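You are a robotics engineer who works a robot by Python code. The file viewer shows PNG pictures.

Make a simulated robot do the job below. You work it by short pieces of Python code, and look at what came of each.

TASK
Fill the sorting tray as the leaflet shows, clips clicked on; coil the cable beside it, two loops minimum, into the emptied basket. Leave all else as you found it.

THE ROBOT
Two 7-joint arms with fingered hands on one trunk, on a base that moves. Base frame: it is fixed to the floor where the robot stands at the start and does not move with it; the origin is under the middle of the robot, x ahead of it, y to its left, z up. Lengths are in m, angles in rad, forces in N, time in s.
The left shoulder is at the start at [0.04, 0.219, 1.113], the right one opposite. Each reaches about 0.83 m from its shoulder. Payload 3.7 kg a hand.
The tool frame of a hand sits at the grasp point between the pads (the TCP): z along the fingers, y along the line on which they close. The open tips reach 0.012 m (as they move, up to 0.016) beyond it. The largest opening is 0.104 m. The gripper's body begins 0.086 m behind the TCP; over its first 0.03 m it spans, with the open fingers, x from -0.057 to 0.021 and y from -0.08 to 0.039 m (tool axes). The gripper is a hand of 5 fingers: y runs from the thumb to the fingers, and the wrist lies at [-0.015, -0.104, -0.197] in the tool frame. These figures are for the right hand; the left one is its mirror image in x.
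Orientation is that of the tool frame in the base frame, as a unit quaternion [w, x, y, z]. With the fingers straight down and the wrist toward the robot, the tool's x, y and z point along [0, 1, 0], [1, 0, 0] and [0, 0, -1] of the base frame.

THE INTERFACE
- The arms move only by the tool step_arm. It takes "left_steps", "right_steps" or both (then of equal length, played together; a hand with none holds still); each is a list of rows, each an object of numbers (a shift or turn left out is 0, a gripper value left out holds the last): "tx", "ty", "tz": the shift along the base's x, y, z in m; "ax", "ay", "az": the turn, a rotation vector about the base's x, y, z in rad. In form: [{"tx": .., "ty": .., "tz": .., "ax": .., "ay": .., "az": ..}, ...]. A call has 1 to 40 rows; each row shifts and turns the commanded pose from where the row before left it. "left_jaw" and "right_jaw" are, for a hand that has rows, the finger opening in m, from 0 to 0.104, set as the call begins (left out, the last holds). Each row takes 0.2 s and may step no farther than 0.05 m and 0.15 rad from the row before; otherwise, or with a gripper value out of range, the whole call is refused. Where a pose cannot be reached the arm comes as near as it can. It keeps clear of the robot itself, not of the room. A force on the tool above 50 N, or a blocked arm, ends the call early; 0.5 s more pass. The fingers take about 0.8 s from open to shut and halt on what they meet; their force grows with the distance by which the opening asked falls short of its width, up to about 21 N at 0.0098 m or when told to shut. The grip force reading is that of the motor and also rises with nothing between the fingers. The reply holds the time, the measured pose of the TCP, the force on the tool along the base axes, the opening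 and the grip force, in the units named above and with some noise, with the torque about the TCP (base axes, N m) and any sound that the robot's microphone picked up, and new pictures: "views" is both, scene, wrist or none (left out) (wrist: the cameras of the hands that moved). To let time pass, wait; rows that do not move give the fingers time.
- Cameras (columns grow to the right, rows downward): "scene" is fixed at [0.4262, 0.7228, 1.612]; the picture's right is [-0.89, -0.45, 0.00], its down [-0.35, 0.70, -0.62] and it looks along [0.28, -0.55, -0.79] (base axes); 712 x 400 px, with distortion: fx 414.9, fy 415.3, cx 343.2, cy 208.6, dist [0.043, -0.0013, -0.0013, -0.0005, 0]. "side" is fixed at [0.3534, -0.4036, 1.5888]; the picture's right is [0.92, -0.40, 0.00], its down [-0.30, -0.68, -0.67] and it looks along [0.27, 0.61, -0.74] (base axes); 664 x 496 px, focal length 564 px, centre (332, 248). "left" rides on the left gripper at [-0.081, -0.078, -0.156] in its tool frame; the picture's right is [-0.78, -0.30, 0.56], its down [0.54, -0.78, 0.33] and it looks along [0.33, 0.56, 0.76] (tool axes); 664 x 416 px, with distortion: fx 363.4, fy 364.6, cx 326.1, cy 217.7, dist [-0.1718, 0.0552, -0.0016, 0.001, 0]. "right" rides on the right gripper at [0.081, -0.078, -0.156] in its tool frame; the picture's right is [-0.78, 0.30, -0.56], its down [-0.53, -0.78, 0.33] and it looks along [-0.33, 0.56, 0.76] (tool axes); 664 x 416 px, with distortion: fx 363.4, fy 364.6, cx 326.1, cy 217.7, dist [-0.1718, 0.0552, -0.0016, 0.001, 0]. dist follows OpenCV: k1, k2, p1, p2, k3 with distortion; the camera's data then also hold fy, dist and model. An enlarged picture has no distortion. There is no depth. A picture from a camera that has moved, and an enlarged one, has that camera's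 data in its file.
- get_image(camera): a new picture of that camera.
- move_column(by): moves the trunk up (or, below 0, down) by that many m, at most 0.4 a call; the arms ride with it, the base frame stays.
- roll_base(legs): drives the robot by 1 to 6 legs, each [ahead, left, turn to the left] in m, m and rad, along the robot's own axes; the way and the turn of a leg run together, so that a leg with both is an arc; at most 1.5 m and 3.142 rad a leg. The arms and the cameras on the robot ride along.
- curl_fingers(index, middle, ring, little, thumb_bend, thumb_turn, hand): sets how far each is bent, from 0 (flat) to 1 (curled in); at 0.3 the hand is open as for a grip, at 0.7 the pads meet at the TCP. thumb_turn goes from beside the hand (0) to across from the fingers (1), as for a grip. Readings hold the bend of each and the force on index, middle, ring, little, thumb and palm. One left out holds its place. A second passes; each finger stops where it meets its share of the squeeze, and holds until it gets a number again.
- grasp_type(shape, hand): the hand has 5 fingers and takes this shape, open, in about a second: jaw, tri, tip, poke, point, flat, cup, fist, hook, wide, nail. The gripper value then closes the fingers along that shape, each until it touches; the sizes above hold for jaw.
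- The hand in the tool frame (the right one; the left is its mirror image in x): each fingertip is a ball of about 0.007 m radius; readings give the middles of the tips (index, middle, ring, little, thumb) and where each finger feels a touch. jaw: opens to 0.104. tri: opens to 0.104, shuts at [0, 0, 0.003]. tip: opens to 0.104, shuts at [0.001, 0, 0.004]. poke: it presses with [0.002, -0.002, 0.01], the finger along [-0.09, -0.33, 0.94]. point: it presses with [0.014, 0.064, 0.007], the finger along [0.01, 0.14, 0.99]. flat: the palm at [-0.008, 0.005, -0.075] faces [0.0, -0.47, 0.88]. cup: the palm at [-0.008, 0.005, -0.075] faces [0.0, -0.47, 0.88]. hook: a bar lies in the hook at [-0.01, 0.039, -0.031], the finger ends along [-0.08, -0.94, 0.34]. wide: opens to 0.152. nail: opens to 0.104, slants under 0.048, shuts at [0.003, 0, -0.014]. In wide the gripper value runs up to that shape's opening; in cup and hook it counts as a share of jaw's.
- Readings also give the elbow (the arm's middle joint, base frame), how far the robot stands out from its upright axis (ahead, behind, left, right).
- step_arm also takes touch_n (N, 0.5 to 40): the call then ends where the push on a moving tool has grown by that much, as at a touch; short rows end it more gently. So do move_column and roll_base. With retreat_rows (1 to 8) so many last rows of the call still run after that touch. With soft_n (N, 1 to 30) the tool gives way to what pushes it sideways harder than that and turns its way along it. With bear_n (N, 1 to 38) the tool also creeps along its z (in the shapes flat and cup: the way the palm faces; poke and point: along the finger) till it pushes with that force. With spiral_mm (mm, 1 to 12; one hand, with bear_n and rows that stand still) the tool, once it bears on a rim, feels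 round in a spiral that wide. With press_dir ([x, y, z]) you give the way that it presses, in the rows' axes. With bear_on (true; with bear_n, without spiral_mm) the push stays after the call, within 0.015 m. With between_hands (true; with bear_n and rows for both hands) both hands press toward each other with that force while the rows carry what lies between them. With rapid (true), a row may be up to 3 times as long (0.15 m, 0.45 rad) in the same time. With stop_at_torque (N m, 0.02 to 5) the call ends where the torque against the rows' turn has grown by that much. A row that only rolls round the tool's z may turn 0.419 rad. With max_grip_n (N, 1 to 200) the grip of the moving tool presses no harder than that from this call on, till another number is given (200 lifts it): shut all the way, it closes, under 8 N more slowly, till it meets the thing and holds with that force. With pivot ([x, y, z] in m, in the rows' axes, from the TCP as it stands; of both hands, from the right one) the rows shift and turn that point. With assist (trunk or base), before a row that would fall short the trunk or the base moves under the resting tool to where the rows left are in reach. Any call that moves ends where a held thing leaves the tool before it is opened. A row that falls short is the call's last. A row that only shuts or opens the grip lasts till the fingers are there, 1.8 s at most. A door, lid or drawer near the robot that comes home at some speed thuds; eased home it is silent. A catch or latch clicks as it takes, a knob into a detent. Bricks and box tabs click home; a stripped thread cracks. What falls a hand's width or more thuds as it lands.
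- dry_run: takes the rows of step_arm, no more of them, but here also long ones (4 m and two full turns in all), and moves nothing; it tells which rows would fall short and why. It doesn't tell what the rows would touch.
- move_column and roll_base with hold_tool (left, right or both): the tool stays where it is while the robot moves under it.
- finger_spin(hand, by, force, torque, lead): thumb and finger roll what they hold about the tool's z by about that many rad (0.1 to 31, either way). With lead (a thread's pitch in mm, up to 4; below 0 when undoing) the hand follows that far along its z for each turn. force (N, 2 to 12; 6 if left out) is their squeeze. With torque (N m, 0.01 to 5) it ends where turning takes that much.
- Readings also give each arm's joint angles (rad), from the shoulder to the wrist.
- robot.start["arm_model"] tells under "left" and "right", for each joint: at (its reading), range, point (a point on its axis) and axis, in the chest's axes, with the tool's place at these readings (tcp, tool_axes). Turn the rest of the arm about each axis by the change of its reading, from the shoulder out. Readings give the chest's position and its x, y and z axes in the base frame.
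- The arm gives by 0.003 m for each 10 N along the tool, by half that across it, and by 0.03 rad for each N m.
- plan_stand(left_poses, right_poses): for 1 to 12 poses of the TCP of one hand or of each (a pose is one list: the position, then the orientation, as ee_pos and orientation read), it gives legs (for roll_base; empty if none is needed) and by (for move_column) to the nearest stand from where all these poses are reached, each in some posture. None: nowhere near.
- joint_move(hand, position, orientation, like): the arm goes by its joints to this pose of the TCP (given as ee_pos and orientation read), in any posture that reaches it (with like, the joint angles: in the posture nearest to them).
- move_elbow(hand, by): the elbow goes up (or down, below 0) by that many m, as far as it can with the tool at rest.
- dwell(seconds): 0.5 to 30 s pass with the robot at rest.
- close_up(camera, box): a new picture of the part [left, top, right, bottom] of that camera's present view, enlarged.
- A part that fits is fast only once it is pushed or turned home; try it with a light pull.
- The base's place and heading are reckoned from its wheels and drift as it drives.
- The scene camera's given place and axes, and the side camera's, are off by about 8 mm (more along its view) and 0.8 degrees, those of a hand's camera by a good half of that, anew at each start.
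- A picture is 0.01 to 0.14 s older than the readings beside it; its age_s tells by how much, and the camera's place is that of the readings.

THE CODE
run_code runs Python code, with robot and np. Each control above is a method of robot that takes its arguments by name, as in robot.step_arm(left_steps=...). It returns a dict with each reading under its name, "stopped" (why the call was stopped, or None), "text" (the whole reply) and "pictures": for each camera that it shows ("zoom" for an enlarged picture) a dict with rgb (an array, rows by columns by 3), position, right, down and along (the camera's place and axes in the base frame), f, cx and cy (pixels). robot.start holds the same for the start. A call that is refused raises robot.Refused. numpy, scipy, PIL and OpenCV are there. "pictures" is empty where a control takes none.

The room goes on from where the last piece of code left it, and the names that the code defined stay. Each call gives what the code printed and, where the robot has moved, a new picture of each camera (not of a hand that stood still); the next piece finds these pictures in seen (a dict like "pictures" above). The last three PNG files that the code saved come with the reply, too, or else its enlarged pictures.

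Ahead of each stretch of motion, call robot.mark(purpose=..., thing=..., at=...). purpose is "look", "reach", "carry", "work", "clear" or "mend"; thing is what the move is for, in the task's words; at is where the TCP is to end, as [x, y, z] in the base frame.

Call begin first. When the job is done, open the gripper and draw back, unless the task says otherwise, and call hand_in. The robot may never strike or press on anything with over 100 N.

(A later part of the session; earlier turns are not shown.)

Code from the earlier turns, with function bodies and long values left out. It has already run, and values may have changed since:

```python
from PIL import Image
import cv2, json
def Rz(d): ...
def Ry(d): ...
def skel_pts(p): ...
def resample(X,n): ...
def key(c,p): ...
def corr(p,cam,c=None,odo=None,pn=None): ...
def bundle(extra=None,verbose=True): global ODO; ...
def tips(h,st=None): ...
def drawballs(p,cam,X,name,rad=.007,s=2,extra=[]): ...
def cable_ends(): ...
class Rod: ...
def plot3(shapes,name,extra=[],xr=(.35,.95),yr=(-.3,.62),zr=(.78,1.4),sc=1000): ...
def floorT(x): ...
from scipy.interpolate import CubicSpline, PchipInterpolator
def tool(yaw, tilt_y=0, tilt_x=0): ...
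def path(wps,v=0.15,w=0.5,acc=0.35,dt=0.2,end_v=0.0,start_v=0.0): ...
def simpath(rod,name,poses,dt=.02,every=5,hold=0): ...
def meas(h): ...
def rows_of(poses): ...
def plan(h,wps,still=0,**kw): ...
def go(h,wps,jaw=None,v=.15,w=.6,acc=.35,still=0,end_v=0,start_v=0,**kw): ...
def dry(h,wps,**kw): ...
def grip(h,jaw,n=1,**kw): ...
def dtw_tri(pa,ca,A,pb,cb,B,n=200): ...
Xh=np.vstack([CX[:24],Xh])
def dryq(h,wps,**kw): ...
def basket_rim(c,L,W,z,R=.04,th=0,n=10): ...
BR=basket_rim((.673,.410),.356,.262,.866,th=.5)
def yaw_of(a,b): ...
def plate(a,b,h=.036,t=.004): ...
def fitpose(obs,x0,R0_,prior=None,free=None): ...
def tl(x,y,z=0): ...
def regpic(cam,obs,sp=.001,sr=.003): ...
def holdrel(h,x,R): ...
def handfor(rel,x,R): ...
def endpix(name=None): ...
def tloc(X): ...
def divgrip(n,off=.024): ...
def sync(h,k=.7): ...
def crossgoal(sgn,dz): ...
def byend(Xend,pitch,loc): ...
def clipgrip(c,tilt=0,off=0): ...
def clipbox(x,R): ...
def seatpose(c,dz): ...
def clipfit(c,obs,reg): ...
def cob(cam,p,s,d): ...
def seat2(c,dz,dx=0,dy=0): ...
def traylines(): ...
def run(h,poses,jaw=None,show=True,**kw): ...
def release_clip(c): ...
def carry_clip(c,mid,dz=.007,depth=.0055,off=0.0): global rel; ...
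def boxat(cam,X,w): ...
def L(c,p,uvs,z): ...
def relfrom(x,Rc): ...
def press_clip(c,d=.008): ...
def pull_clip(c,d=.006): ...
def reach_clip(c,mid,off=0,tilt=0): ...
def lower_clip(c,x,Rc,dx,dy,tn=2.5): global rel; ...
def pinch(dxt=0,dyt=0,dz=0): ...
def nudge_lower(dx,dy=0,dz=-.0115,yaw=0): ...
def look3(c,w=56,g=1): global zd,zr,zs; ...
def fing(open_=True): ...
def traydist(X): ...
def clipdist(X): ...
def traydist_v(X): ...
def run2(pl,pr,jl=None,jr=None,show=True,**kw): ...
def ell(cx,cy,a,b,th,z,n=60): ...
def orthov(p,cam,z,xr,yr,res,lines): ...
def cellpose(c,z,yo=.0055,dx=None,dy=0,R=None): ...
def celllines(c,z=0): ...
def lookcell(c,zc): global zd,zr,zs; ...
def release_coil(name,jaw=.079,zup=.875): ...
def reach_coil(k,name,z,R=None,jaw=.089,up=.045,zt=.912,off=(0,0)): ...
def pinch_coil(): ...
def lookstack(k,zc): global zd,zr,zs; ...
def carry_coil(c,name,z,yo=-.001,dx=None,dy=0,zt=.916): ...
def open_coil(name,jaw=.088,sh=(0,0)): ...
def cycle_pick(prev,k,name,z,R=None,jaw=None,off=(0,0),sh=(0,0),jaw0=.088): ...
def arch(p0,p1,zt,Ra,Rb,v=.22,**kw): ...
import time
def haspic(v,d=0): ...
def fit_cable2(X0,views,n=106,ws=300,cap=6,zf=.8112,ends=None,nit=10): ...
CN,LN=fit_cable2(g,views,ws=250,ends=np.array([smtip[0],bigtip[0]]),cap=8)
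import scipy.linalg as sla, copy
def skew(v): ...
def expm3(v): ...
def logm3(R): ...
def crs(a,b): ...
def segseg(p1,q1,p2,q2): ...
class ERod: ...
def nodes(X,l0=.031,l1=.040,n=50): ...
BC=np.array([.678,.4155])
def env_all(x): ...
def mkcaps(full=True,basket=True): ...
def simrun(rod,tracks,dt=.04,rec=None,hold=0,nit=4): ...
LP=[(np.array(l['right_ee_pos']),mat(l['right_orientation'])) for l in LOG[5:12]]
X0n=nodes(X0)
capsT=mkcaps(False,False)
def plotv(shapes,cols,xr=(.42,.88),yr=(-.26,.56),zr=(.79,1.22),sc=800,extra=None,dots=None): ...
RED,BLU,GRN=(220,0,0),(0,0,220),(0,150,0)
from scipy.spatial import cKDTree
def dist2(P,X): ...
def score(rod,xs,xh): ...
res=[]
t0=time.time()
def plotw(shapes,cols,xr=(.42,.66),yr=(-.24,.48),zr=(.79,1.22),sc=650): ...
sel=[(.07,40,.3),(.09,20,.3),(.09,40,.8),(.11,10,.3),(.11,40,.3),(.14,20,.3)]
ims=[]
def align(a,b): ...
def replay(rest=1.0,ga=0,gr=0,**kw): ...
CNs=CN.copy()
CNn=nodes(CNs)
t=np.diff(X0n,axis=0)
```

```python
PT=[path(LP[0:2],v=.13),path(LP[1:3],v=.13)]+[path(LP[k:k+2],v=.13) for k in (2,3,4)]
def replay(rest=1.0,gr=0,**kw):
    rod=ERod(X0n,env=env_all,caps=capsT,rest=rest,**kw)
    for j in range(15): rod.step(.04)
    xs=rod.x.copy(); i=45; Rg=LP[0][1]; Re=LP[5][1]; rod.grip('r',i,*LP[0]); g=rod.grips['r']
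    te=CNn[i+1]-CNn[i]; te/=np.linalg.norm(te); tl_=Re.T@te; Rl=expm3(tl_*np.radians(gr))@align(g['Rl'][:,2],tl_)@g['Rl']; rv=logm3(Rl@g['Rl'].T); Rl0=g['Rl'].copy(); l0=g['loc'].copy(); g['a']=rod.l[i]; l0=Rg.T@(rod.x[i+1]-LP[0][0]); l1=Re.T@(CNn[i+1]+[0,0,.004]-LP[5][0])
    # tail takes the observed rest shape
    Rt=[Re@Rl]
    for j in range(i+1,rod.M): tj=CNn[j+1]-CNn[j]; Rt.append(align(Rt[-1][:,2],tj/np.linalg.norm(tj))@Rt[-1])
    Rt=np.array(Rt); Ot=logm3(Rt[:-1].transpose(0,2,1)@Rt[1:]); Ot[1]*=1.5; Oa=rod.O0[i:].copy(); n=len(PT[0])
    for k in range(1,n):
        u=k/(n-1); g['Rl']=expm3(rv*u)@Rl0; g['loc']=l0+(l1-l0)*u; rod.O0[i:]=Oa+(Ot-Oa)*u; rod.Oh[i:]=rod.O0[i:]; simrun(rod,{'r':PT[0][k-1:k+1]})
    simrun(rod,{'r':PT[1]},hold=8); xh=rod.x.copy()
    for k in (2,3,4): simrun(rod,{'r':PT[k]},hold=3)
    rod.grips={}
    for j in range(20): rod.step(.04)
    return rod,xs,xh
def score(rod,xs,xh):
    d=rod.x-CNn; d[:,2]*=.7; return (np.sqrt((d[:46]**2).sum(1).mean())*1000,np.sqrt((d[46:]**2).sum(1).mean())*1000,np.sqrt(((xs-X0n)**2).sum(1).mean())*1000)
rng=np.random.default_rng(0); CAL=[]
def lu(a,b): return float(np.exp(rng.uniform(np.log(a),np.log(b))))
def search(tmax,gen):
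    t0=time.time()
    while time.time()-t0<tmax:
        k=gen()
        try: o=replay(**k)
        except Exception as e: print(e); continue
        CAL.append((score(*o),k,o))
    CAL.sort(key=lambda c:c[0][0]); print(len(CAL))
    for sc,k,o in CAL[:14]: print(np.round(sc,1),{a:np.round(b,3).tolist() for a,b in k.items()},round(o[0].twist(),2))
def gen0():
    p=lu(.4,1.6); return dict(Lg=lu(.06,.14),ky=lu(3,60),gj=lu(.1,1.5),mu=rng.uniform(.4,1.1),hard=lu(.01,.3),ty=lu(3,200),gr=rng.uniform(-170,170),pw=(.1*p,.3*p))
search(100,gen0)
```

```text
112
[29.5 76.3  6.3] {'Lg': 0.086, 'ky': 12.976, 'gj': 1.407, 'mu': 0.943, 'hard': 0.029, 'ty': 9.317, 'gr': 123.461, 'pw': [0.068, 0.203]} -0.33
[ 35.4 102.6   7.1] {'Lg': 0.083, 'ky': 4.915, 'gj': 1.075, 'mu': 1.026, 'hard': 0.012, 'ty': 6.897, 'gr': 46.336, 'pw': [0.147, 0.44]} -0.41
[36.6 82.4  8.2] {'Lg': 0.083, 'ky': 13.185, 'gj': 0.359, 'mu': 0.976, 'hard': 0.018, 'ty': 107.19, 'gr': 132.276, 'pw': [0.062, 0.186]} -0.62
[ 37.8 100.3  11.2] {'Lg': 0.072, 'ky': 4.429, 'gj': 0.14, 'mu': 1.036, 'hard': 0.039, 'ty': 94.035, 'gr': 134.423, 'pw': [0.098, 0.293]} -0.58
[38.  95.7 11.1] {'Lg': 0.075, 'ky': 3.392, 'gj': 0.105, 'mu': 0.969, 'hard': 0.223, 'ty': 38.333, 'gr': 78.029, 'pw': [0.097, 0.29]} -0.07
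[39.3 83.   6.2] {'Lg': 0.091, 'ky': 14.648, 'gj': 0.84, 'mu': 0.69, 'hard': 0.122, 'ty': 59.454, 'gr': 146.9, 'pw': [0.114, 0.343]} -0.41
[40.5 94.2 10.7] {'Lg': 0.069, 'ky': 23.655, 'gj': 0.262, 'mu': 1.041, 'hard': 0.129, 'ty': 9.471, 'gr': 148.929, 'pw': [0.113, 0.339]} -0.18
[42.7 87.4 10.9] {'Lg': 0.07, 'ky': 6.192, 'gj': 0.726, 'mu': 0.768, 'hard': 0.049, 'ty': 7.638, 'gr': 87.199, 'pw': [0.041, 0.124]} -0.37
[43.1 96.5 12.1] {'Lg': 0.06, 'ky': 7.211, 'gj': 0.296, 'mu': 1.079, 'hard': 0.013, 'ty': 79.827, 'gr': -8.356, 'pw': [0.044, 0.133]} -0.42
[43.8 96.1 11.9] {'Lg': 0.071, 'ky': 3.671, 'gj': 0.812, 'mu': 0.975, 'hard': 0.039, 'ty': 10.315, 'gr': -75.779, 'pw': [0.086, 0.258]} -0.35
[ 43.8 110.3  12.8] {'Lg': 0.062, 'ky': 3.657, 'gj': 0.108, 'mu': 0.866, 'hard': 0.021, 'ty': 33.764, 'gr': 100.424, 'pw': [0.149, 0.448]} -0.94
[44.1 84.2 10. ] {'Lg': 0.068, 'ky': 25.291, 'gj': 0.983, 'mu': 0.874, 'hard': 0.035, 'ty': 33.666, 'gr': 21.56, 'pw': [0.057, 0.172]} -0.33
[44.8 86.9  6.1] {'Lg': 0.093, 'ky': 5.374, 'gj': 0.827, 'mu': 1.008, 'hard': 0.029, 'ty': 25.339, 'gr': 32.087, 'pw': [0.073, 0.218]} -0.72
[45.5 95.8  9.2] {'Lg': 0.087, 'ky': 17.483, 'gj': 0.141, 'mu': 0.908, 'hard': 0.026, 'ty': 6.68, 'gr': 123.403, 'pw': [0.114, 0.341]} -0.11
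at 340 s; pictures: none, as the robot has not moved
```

```python
def showcal(L):
    ims=[]
    for sc,k,o in L:
        im=plotw([Xh[24:-2],o[2],CNn,o[0].x],[RED,BLU,RED,GRN]); cv2.putText(im,str(np.round(sc)),(5,15),0,.5,(0,0,0)); ims.append(im)
    Image.fromarray(np.vstack([np.hstack(ims[:3]),np.hstack(ims[3:6])])).save('z1.png')
showcal(CAL[:6]); print(CAL[0][2][0].S[-1],resample(CNn,3)[1]); print(np.round(CAL[0][2][0].x[[0,10,20,30,36,40,44,46,47,52]],3),np.round(CNn[[0,10,20,30,36,40,44,46,47,52]],3))
```

```text
1.0599376854080906 1.063110721208319
[[ 0.846 -0.207  0.813]
 [ 0.67  -0.17   0.811]
 [ 0.544 -0.111  0.818]
 [ 0.522  0.069  0.831]
 [ 0.574  0.159  0.831]
 [ 0.534  0.21   0.837]
 [ 0.524  0.283  0.812]
 [ 0.508  0.319  0.81 ]
 [ 0.503  0.323  0.829]
 [ 0.497  0.292  0.822]] [[ 0.846 -0.207  0.813]
 [ 0.671 -0.172  0.811]
 [ 0.524 -0.146  0.812]
 [ 0.494  0.05   0.815]
 [ 0.54   0.147  0.832]
 [ 0.509  0.212  0.845]
 [ 0.501  0.287  0.817]
 [ 0.49   0.324  0.812]
 [ 0.476  0.338  0.811]
 [ 0.472  0.455  0.812]]
at 340 s; pictures: z1.png
```

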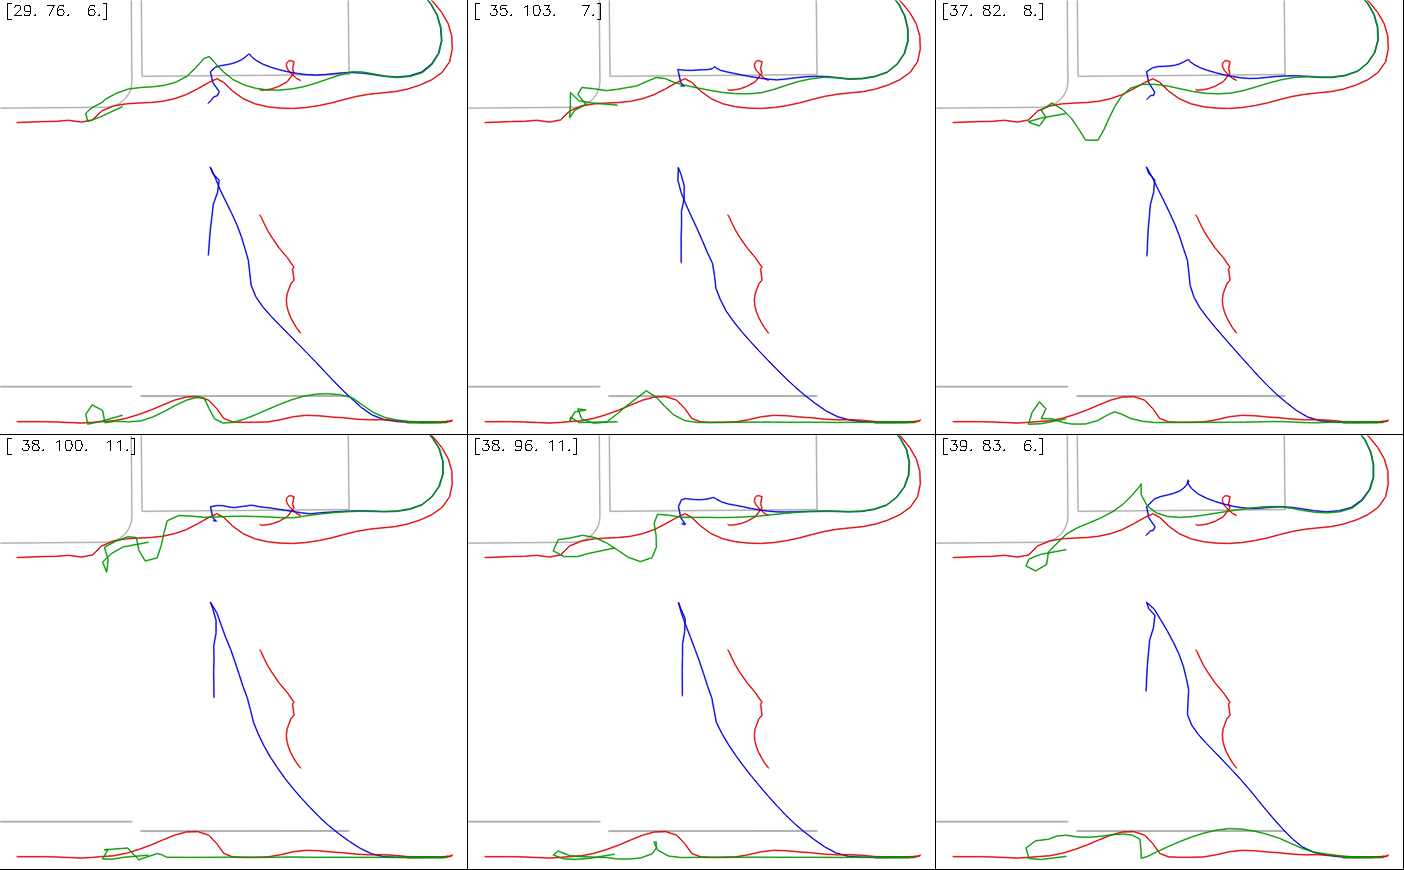

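```python
def replay(rest=1.0,gv=(0,0,0),dl=0,**kw):
    rod=ERod(X0n,env=env_all,caps=capsT,rest=rest,**kw)
    for j in range(15): rod.step(.04)
    xs=rod.x.copy(); i=46; rod.grip('r',i,*LP[0]); g=rod.grips['r']; g['a']=rod.l[i]+dl; l0=LP[0][1].T@(rod.x[i]+g['a']*rod.R[i][:,2]-LP[0][0]); Rl0=g['Rl'].copy(); n=len(PT[0])
    for k in range(1,n):
        u=k/(n-1); g['Rl']=expm3(np.radians([0,gv[1],gv[2]])*u)@Rl0@expm3(np.radians([0,0,gv[0]])*u); g['loc']=l0*(1-u); simrun(rod,{'r':PT[0][k-1:k+1]})
    simrun(rod,{'r':PT[1]},hold=8); xh=rod.x.copy()
    rod.w[48:]*=.01; rod.cpi=rod.cpi[:8]; rod.cpa=rod.cpa[:8]
    for k in (2,3): simrun(rod,{'r':PT[k]},hold=3)
    te=CNn[47]-CNn[46]; te/=np.linalg.norm(te); Re=LP[5][1]; Rl0=g['Rl'].copy(); rv=logm3(align(Rl0[:,2],Re.T@te)); l1=Re.T@(CNn[47]+te*dl-LP[5][0]); n=len(PT[4]); rod.O0[46:]*=0
    for k in range(1,n):
        u=k/(n-1); g['Rl']=expm3(rv*u)@Rl0; g['loc']=l1*u; simrun(rod,{'r':PT[4][k-1:k+1]})
    for j in range(10): rod.step(.04)
    return rod,xs,xh
CAL=[]
def gen0():
    p=lu(.4,1.6); return dict(Lg=lu(.06,.14),ky=lu(3,60),gj=lu(.1,1.5),mu=rng.uniform(.4,1.2),hard=lu(.01,.3),ty=lu(3,200),gv=(rng.uniform(-120,120),rng.uniform(-60,20),rng.uniform(-40,40)),dl=rng.uniform(-.005,.02),pw=(.1*p,.3*p))
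search(130,gen0); showcal(CAL[:6])
```

```text
158
[ 8.9 23.8  4.5] {'Lg': 0.11, 'ky': 8.365, 'gj': 0.59, 'mu': 1.148, 'hard': 0.103, 'ty': 14.03, 'gv': [98.582, 6.21, 28.415], 'dl': -0.002, 'pw': [0.117, 0.35]} -0.6
[10.7 35.8  6.1] {'Lg': 0.091, 'ky': 8.761, 'gj': 0.952, 'mu': 0.775, 'hard': 0.066, 'ty': 15.269, 'gv': [61.176, -4.885, 14.862], 'dl': 0.014, 'pw': [0.051, 0.152]} -0.57
[14.1 30.7  5.3] {'Lg': 0.117, 'ky': 29.394, 'gj': 0.119, 'mu': 0.598, 'hard': 0.235, 'ty': 28.427, 'gv': [48.957, 18.163, 34.152], 'dl': 0.018, 'pw': [0.101, 0.302]} -0.7
[14.4 25.3 11.3] {'Lg': 0.06, 'ky': 11.068, 'gj': 1.112, 'mu': 0.978, 'hard': 0.033, 'ty': 31.593, 'gv': [28.603, 9.092, 3.892], 'dl': 0.016, 'pw': [0.107, 0.321]} -0.99
[14.6 32.3  4.1] {'Lg': 0.124, 'ky': 29.643, 'gj': 0.243, 'mu': 1.147, 'hard': 0.187, 'ty': 15.309, 'gv': [23.966, 18.787, 16.504], 'dl': -0.0, 'pw': [0.055, 0.166]} -0.31
[15.  30.4  3.9] {'Lg': 0.122, 'ky': 7.083, 'gj': 0.41, 'mu': 1.125, 'hard': 0.109, 'ty': 7.148, 'gv': [111.958, -32.634, 25.936], 'dl': 0.006, 'pw': [0.097, 0.29]} -0.19
[15.2  6.3  7.6] {'Lg': 0.085, 'ky': 11.024, 'gj': 0.423, 'mu': 0.945, 'hard': 0.017, 'ty': 11.423, 'gv': [-107.283, 19.72, -6.092], 'dl': 0.012, 'pw': [0.04, 0.121]} -0.44
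[16.6 47.8  6.1] {'Lg': 0.091, 'ky': 6.225, 'gj': 0.935, 'mu': 0.747, 'hard': 0.177, 'ty': 9.149, 'gv': [106.066, -51.051, 21.535], 'dl': -0.004, 'pw': [0.081, 0.244]} -0.42
[16.8 62.1 10.5] {'Lg': 0.071, 'ky': 48.159, 'gj': 0.243, 'mu': 0.867, 'hard': 0.014, 'ty': 197.003, 'gv': [36.994, -23.057, 5.29], 'dl': -0.004, 'pw': [0.107, 0.321]} -0.82
[17.3 38.   7.4] {'Lg': 0.082, 'ky': 13.262, 'gj': 0.87, 'mu': 0.611, 'hard': 0.016, 'ty': 175.591, 'gv': [89.522, 9.935, -1.826], 'dl': -0.004, 'pw': [0.106, 0.319]} -0.17
[18.  23.   8.4] {'Lg': 0.076, 'ky': 15.454, 'gj': 0.874, 'mu': 0.599, 'hard': 0.027, 'ty': 17.243, 'gv': [-32.912, 15.158, 11.773], 'dl': 0.01, 'pw': [0.099, 0.298]} -0.37
[18.3 56.1 12.2] {'Lg': 0.061, 'ky': 5.718, 'gj': 0.145, 'mu': 1.036, 'hard': 0.017, 'ty': 12.507, 'gv': [-116.82, 14.526, -14.317], 'dl': 0.016, 'pw': [0.044, 0.133]} -0.38
[18.4 24.8  3.9] {'Lg': 0.135, 'ky': 3.323, 'gj': 0.143, 'mu': 1.066, 'hard': 0.103, 'ty': 185.172, 'gv': [61.562, -12.465, 3.139], 'dl': -0.005, 'pw': [0.134, 0.402]} -0.88
[18.5 31.8  6. ] {'Lg': 0.097, 'ky': 4.333, 'gj': 0.569, 'mu': 0.538, 'hard': 0.165, 'ty': 52.398, 'gv': [105.554, -9.674, -21.987], 'dl': 0.009, 'pw': [0.125, 0.374]} -0.47
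at 340 s; pictures: z1.png
```

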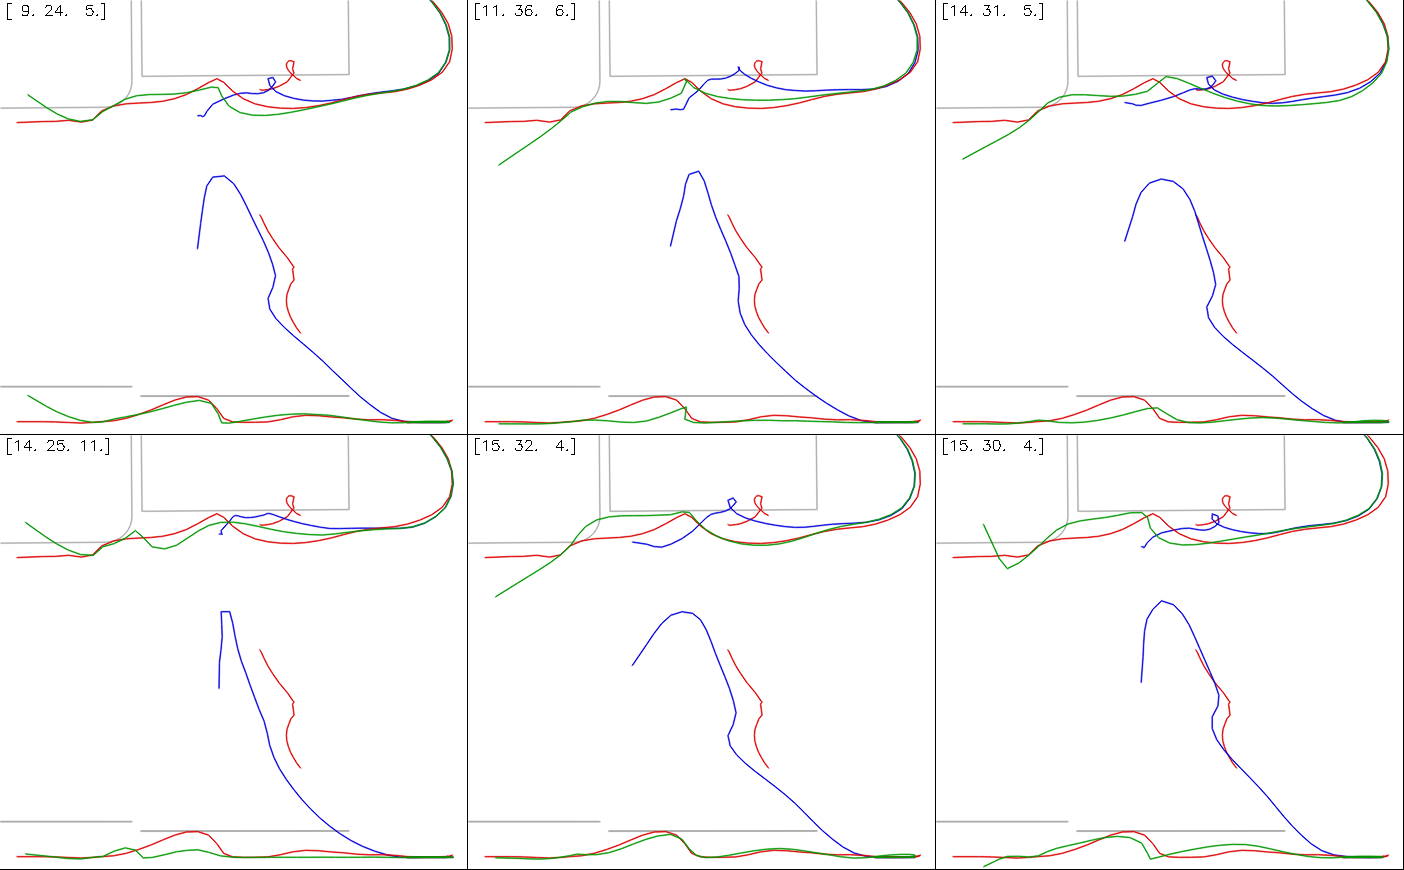

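```python
def upframes(X,vz=1):
    e=np.diff(X,axis=0); az=np.arctan2(e[:,1],e[:,0]); el=np.arctan2(e[:,2],np.hypot(e[:,0],e[:,1]))*vz
    t=np.stack([np.cos(az)*np.cos(el),np.sin(az)*np.cos(el),np.sin(el)],1); a=np.stack([-np.sin(az),np.cos(az),0*az],1); return np.stack([a,np.cross(t,a),t],2)
def omega(R): return logm3(R[:-1].transpose(0,2,1)@R[1:])
def replay(vz=1.0,gv=(0,0,0),dl=0,**kw):
    rod=ERod(X0n,env=env_all,caps=capsT,**kw); rod.R=upframes(X0n); rod.Om=omega(rod.R); rod.O0=omega(upframes(X0n,vz)); rod.Oh=rod.O0.copy()
    for j in range(15): rod.step(.04)
    xs=rod.x.copy(); i=46; rod.grip('r',i,*LP[0]); g=rod.grips['r']; g['a']=rod.l[i]+dl; l0=LP[0][1].T@(rod.x[i]+g['a']*rod.R[i][:,2]-LP[0][0]); Rl0=g['Rl'].copy(); n=len(PT[0])
    for k in range(1,n):
        u=k/(n-1); g['Rl']=expm3(np.radians([0,gv[1],gv[2]])*u)@Rl0@expm3(np.radians([0,0,gv[0]])*u); g['loc']=l0*(1-u); simrun(rod,{'r':PT[0][k-1:k+1]})
    simrun(rod,{'r':PT[1]},hold=8); xh=rod.x.copy(); rod.w0=rod.w.copy()
    rod.w[48:]*=.01; rod.cp0=(rod.cpi,rod.cpa); rod.cpi=rod.cpi[:8]; rod.cpa=rod.cpa[:8]
    for k in (2,3): simrun(rod,{'r':PT[k]},hold=3)
    te=CNn[47]-CNn[46]; te/=np.linalg.norm(te); Re=LP[5][1]; Rl0=g['Rl'].copy(); rv=logm3(align(Rl0[:,2],Re.T@te)); l1=Re.T@(CNn[47]+te*dl-LP[5][0]); n=len(PT[4]); rod.O0[46:]*=0
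    for k in range(1,n):
        u=k/(n-1); g['Rl']=expm3(rv*u)@Rl0; g['loc']=l1*u; simrun(rod,{'r':PT[4][k-1:k+1]})
    for j in range(10): rod.step(.04)
    return rod,xs,xh
def score(rod,xs,xh):
    a=np.sqrt((dist2(CNn[:46],rod.x)**2).mean())*1000; d=rod.x-CNn; d[:,2]*=.7; a=(a+np.sqrt((d[:46]**2).sum(1).mean())*1000)/2
    b=np.sqrt((dist2(Xh[24:-2],xh)**2).mean())*1000; c=np.sqrt(((xs-X0n)**2).sum(1).mean())*1000
    return (np.sqrt(a*a+(.25*b)**2+(.7*c)**2),a,b,c)
BND=dict(Lg=(.06,.16),ky=(2,80),gj=(.08,1.6),mu=(.35,1.25),hard=(.01,.4),ty=(3,200),p=(.3,2))
def genev(top=16):
    k=copy.deepcopy(CAL[int(rng.integers(min(top,len(CAL))))][1]); k['p']=k.pop('pw')[0]*10; k.setdefault('vz',1.0); f=rng.choice([.4,1.])
    for a,(lo,hi) in BND.items(): k[a]=float(np.clip(k[a]*np.exp(rng.normal()*f*.13*np.log(hi/lo)),lo,hi))
    k['gv']=tuple(np.clip(np.array(k['gv'])+rng.normal(size=3)*f*[30,15,12],[-170,-70,-50],[170,40,50])); k['dl']=float(np.clip(k['dl']+rng.normal()*f*.004,-.008,.02)); k['vz']=float(np.clip(k['vz']+rng.normal()*.25*f,0,1.3))
    p=k.pop('p'); k['pw']=(.1*p,.3*p); return k
CAL=[(score(*o),k,o) for sc,k,o in CAL]; CAL.sort(key=lambda c:c[0][0])
search(280,genev); showcal(CAL[:6])
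```

```text
475
[10.8  5.9 33.7  4.5] {'Lg': 0.11, 'ky': 6.475, 'gj': 0.699, 'mu': 1.18, 'hard': 0.083, 'ty': 11.492, 'gv': [78.198, 6.623, 30.152], 'dl': -0.003, 'vz': 0.973, 'pw': [0.123, 0.37]} -0.55
[10.9  8.6 24.2  4. ] {'Lg': 0.118, 'ky': 7.581, 'gj': 0.67, 'mu': 1.185, 'hard': 0.097, 'ty': 19.408, 'gv': [95.424, 4.323, 22.064], 'dl': -0.001, 'vz': 0.978, 'pw': [0.107, 0.322]} -0.64
[11.   7.9 27.2  5.2] {'Lg': 0.11, 'ky': 2.761, 'gj': 0.626, 'mu': 1.25, 'hard': 0.098, 'ty': 18.57, 'gv': [111.241, -15.527, 26.085], 'dl': 0.004, 'vz': 0.91, 'pw': [0.095, 0.285]} -0.72
[11.  10.  12.5  5.2] {'Lg': 0.096, 'ky': 31.136, 'gj': 1.139, 'mu': 1.25, 'hard': 0.054, 'ty': 29.609, 'gv': [76.034, -18.182, 28.921], 'dl': 0.008, 'vz': 1.033, 'pw': [0.044, 0.133]} -0.66
[11.1  8.1 28.5  3.7] {'Lg': 0.113, 'ky': 7.971, 'gj': 0.654, 'mu': 1.171, 'hard': 0.085, 'ty': 11.031, 'gv': [90.669, 11.655, 27.874], 'dl': -0.0, 'vz': 1.055, 'pw': [0.105, 0.316]} -0.57
[11.2  9.3 23.7  3. ] {'Lg': 0.128, 'ky': 45.528, 'gj': 0.262, 'mu': 1.187, 'hard': 0.095, 'ty': 10.924, 'gv': [-2.351, 22.543, 38.234], 'dl': 0.005, 'vz': 1.136, 'pw': [0.047, 0.14]} -0.6
[11.5  8.7 24.2  6.3] {'Lg': 0.088, 'ky': 8.858, 'gj': 0.704, 'mu': 0.78, 'hard': 0.074, 'ty': 20.608, 'gv': [75.065, -3.077, 22.035], 'dl': 0.014, 'vz': 1.209, 'pw': [0.053, 0.159]} -0.71
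[11.5  9.5 20.4  6. ] {'Lg': 0.11, 'ky': 17.352, 'gj': 0.38, 'mu': 1.151, 'hard': 0.134, 'ty': 42.313, 'gv': [94.788, -38.69, 33.826], 'dl': 0.013, 'vz': 0.746, 'pw': [0.095, 0.284]} -0.55
[11.6  9.4 25.3  3.5] {'Lg': 0.112, 'ky': 7.833, 'gj': 0.736, 'mu': 1.221, 'hard': 0.089, 'ty': 14.557, 'gv': [99.917, -2.283, 29.357], 'dl': -0.0, 'vz': 1.126, 'pw': [0.106, 0.317]} -0.55
[11.6  8.3 26.   7.1] {'Lg': 0.085, 'ky': 9.573, 'gj': 0.483, 'mu': 0.947, 'hard': 0.058, 'ty': 29.93, 'gv': [61.489, -4.311, 13.05], 'dl': 0.016, 'vz': 1.3, 'pw': [0.087, 0.262]} -0.84
[11.6  9.8 21.5  4.6] {'Lg': 0.112, 'ky': 30.216, 'gj': 0.375, 'mu': 1.088, 'hard': 0.18, 'ty': 7.322, 'gv': [38.452, 11.667, 34.02], 'dl': 0.003, 'vz': 1.02, 'pw': [0.053, 0.159]} -0.15
[11.7  8.4 30.   4.5] {'Lg': 0.11, 'ky': 8.365, 'gj': 0.59, 'mu': 1.148, 'hard': 0.103, 'ty': 14.03, 'gv': [98.582, 6.21, 28.415], 'dl': -0.002, 'pw': [0.117, 0.35]} -0.6
[12.  10.3 22.9  3.1] {'Lg': 0.108, 'ky': 5.213, 'gj': 0.806, 'mu': 1.25, 'hard': 0.134, 'ty': 22.591, 'gv': [72.433, -3.043, 36.821], 'dl': 0.001, 'vz': 1.226, 'pw': [0.094, 0.281]} -0.68
[12.  10.3 20.5  4.5] {'Lg': 0.118, 'ky': 11.058, 'gj': 0.859, 'mu': 1.091, 'hard': 0.11, 'ty': 14.404, 'gv': [89.061, 11.697, 33.053], 'dl': 0.001, 'vz': 0.888, 'pw': [0.11, 0.331]} -0.6
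at 340 s; pictures: z1.png
```

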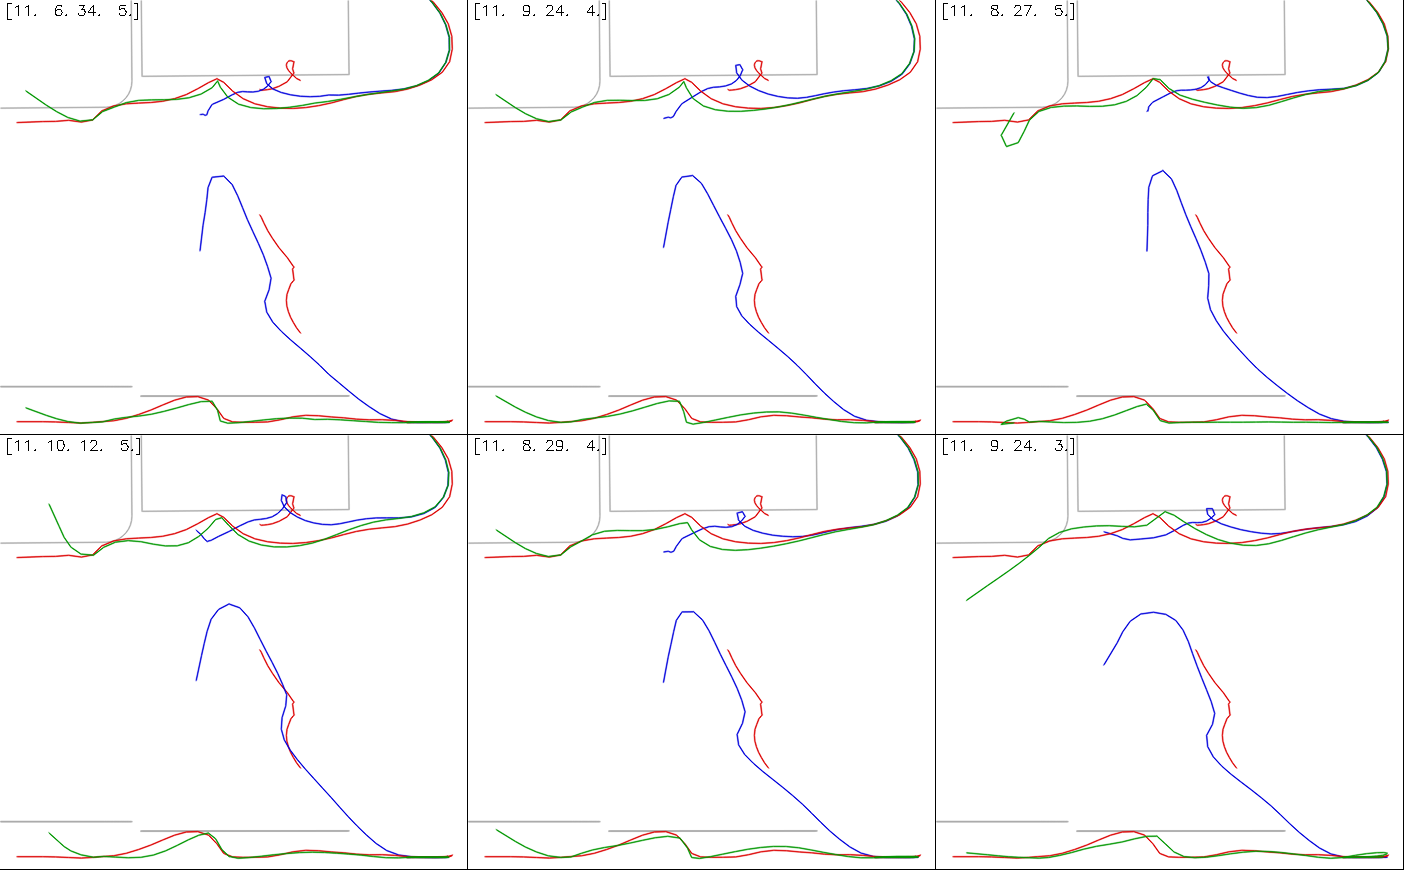

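```python
def finish(c):
    rod=c[2][0].clone(); rod.grips={}; rod.w=rod.w0.copy(); rod.cpi,rod.cpa=rod.cp0[0].copy(),rod.cp0[1].copy(); U=upframes(CNn); R=rod.R.copy()
    for j in range(47,rod.M): R[j]=align(R[j-1][:,2],U[j][:,2])@R[j-1]
    rod.cpa[8:]=rod.cpa[8:]@(R[-1].T@U[-1]).T; rod.R=R; rod.Om=omega(R); rod.O0[46:]=rod.Om[46:]; rod.Oh[46:]=rod.Om[46:]; rod.u*=0; rod.v*=0; rod.slip={}
    rod.x=np.vstack([rod.p0,rod.p0+np.cumsum(R[:,:,2]*rod.l[:,None],0)]); rod.caps=capsF; rod.par=c[1]
    for j in range(25): rod.step(.04)
    return rod
capsF=mkcaps(True,False); capsF=tuple(np.concatenate([a,b[-24:]]) for a,b in zip(capsF,mkcaps(False,True)))
def place(rod,X):
    rod.R=upframes(X); rod.p0=X[0].copy(); rod.x=np.vstack([rod.p0,rod.p0+np.cumsum(rod.R[:,:,2]*rod.l[:,None],0)]); rod.Om=omega(rod.R); rod.u*=0; rod.v*=0; rod.slip={}; rod.sl*=0
def loops(X):
    Y=resample(X,120)[0][:,:2]; d=Y-Y.mean(0); a=np.unwrap(np.arctan2(d[:,1],d[:,0])); t=np.diff(X[:,:2],axis=0); b=np.unwrap(np.arctan2(t[:,1],t[:,0])); r=np.linalg.norm(d,axis=1)
    return (a[-1]-a[0])/2/np.pi,(b[-1]-b[0])/2/np.pi,r.mean(),r.std(),X[:,2].max()-.8125
def spiral(rod,c,R,dr,a0=0):
    S=np.linspace(0,rod.S[-1],400); r=R+dr*(S/S[-1]-.5); a=a0-np.cumsum(np.gradient(S)/r); P=np.stack([c[0]+r*np.cos(a),c[1]+r*np.sin(a),.8165+0*a],1)
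    return np.stack([np.interp(rod.S,S,P[:,i]) for i in range(3)],1)
def plotb(shapes,cols=None,sc=900,txt='',zr=(.80,.92),xr=(.48,.87),yr=(.26,.57)):
    im=plotv(shapes,cols or [BLU]*(len(shapes)-1)+[RED],xr=xr,yr=yr,zr=zr,sc=sc,extra=[BR,basket_rim(BC,.303,.203,.8125,.02,1.3)])
    X=shapes[-1]
    for P,w in ((X[:2],3),(X[-2:],7)): cv2.line(im,*[(int((yr[1]-p[1])*sc),int((xr[1]-p[0])*sc)) for p in P],(0,0,0),w)
    for k,l in enumerate(txt.split('\n')): cv2.putText(im,l,(3,12+13*k),0,.42,(0,0,0))
    return im
def tile(ims,n,name):
    ims=list(ims)+[np.full_like(ims[0],255)]*(-len(ims)%n); Image.fromarray(np.vstack([np.hstack(ims[i:i+n]) for i in range(0,len(ims),n)])).save(name)
ENS=[finish(CAL[i]) for i in (1,2,3,5,6,7,10)]
print([round(np.sqrt(((r.x-CNn)**2).sum(1).mean())*1000,1) for r in ENS])
ims=[]
for R in (.048,.06):
    for i in (1,2,3,5,6,7,10):
        rod=CAL[i][2][0].clone(); rod.grips={}; rod.w=rod.w0.copy(); rod.cpi,rod.cpa=rod.cp0; rod.O0[44:]=omega(upframes(X0n))[44:]*.6; rod.Oh[44:]=rod.O0[44:]; rod.caps=capsF; place(rod,spiral(rod,BC,R,.02)); x0=rod.x.copy()
        v=rod.visc; rod.visc=1.0
        for j in range(25): rod.step(.04)
        rod.visc=.2
        for j in range(25): rod.step(.04)
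        rod.visc=v
        for j in range(50): rod.step(.04)
        k=CAL[i][1]; ims.append(plotb([x0,rod.x],txt=f"L{k['Lg']:.3f} ky{k['ky']:.0f} gj{k['gj']:.1f} mu{k['mu']:.1f}\n"+str(np.round(loops(rod.x),2)),sc=680))
tile(ims,7,'z1.png')
```

```text
[np.float64(11.5), np.float64(8.0), np.float64(8.9), np.float64(11.3), np.float64(9.4), np.float64(10.7), np.float64(9.8)]
at 340 s; pictures: z1.png
```

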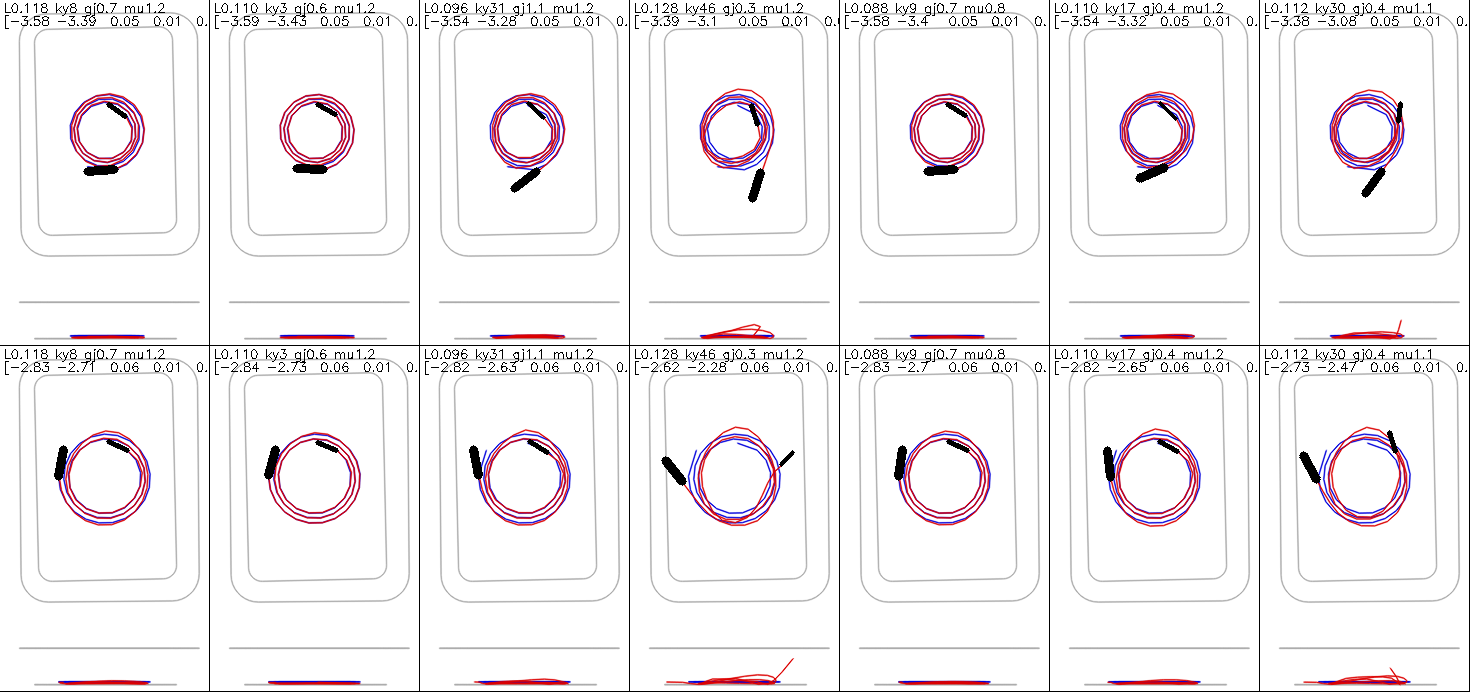

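```python
import multiprocessing as mp, os
def PR(psi,el,roll=0):   # plug frame: third column toward the plug's tip; degrees
    return Rz(psi)@Ry(-el)@np.array([[0,0,1.],[1,0,0],[0,1,0]])@Rz(roll)
def gripbig(rod):
    R=PR(92,0); p=rod.x[-2]+.018*rod.R[-1][:,2]; rod.grip('L',rod.M-1,p,R); return p,R
def gripsmall(rod):
    R=PR(0,0); p=rod.x[0]+.017*rod.R[0][:,2]; rod.grip('R',0,p,R); return p,R
def ppath(wps,v=.2,w=50,dt=.2):
    # wps rows: x,y,z,psi,el,roll ; smooth, with ease in and out
    W=np.array(wps,float); d=np.maximum(np.linalg.norm(np.diff(W[:,:3],axis=0),axis=1)/v,np.linalg.norm(np.diff(W[:,3:],axis=0),axis=1)/w); T_=np.r_[0,np.cumsum(np.maximum(d,1e-3))]
    f=PchipInterpolator(T_,W); n=int(np.ceil((T_[-1]+.8)/dt)); t=np.linspace(0,1,n+1); a=.8/(T_[-1]+.8); a=min(a,.5)
    u=np.where(t<a,t*t/(2*a),np.where(t>1-a,1-a-(1-t)**2/(2*a),t-a/2))/(1-a); return f(u*T_[-1])
def P2(W): return [(w[:3],PR(*w[3:6])) for w in W]
def hangS1(rod):
    rod=rod.clone(); p,R=gripbig(rod)
    W=ppath([[*p,92,0,0],[.48,.40,.95,92,20,0],[.50,.2,1.3,92,70,0],[.52,.1,1.65,92,85,0],[.55,.2,1.9,92,90,0],[*BC,1.92,92,90,0]],v=.2); simrun(rod,{'L':P2(W)}); d=rod.damp; rod.damp=5
    for j in range(40): rod.step(.04)
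    rod.damp=d; return rod,W[-1]
def pmap(f,args):
    global _F,_A; _F,_A=f,args
    with mp.get_context('fork').Pool(2) as P: return P.map(_call,range(len(args)),chunksize=1)
def _call(i): return _F(_A[i])
t0=time.time(); HS1=[hangS1(r) for r in ENS]; print(time.time()-t0)
print([np.round(r.x[0],3) for r,w in HS1])
try:
    t0=time.time(); print(pmap(lambda a:a*2,[1,2,3]),time.time()-t0)
except Exception as e: print('pmap',repr(e))
tile([plotv([r.x],[BLU],xr=(.55,.8),yr=(.3,.55),zr=(.8,1.95),sc=600) for r,w in HS1],7,'z1.png')
```

```text
4.799896717071533
[array([0.678, 0.426, 0.915]), array([0.675, 0.419, 0.887]), array([0.667, 0.417, 0.916]), array([0.673, 0.407, 0.947]), array([0.684, 0.419, 0.902]), array([0.668, 0.425, 0.923]), array([0.681, 0.407, 0.933])]
pmap PicklingError("Can't pickle <function _call at 0x7fa3d3608180>: attribute lookup _call on __main__ failed")
at 340 s; pictures: z1.png
```

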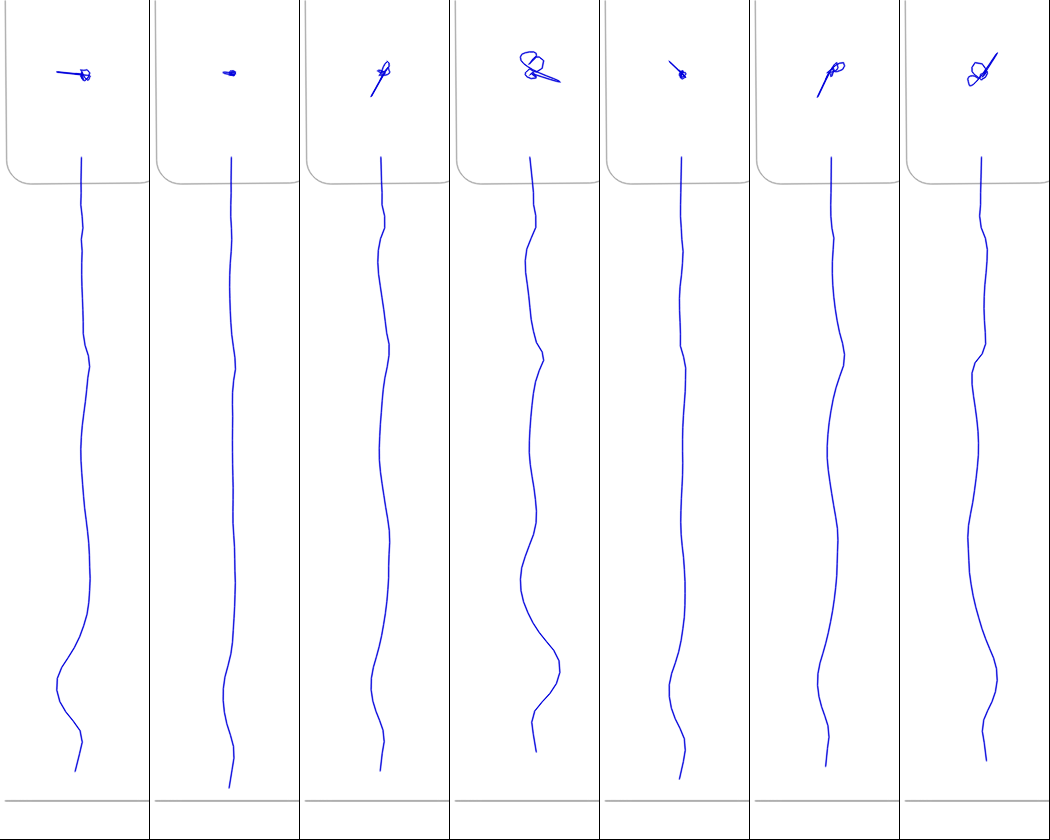

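```python
def pmap(f,args):
    args=list(args); ctx=mp.get_context('fork'); a,b=ctx.Pipe()
    def work():
        try: b.send([f(x) for x in args[1::2]])
        except Exception as e: b.send(repr(e))
    P=ctx.Process(target=work); P.start(); out=[None]*len(args); out[0::2]=[f(x) for x in args[0::2]]; r=a.recv(); P.join()
    if isinstance(r,str): raise RuntimeError(r)
    out[1::2]=r; return out
def release(rod,names=None,n=40):
    for k in (names or list(rod.grips)): rod.grips.pop(k)
    for j in range(n): rod.step(.04)
def layS1(rod,w0,ph0=0,turns=2.5,rho=.11,lam=60,yawf=1.0,R=.065,T=16,z1=1.80,dl=.08,ystart=0):
    rod=rod.clone(); u=np.linspace(0,1,int(T/.2)+1); ph=ph0-360*turns*u; rem=(1-u)*(z1-.8125+dl); f=1-np.exp(-rem/.16)
    r=R+(rho-R)*f; a=np.radians(ph-lam*f); z=.822+np.maximum(rem-dl*(1-np.exp(-rem/.1)),0); ramp=np.clip(u/.08,0,1)
    if yawf>=1: psi=w0[3]-360*turns*u
    else: psi=w0[3]-360*turns*yawf*np.clip((u-ystart)/(1-ystart),0,1)
    W=np.stack([BC[0]+r*ramp*np.cos(a),BC[1]+r*ramp*np.sin(a),z,psi,90*(1-np.exp(-(rem/.25)**1.5)),0*u],1)
    W=np.vstack([ppath([w0,W[0]]),W[1:]]); simrun(rod,{'L':P2(W)},hold=5); x1=rod.x.copy(); release(rod); return x1,rod.x.copy()
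def trial(kw):
    i,kw=kw; kw=dict(kw); rod,w0=HS1[i]; tot=360*kw.get('turns',2.5)*kw.get('yawf',1); kw['ph0']=w0[3]-tot+90+360*kw.get('turns',2.5); return layS1(rod,w0,**kw)
t0=time.time(); ims=[]
for kw in (dict(yawf=1),dict(yawf=.35,ystart=.5),dict(yawf=.35,ystart=.5,rho=.16),dict(yawf=.0,rho=.14)):
    out=pmap(trial,[(i,kw) for i in range(7)]); ims+=[plotb(list(o),txt=str(kw)+'\n'+str(np.round(loops(o[1])[:2],2)),sc=640) for o in out]
print(time.time()-t0); tile(ims,7,'z1.png')
```

```text
24.561610221862793
at 340 s; pictures: z1.png
```

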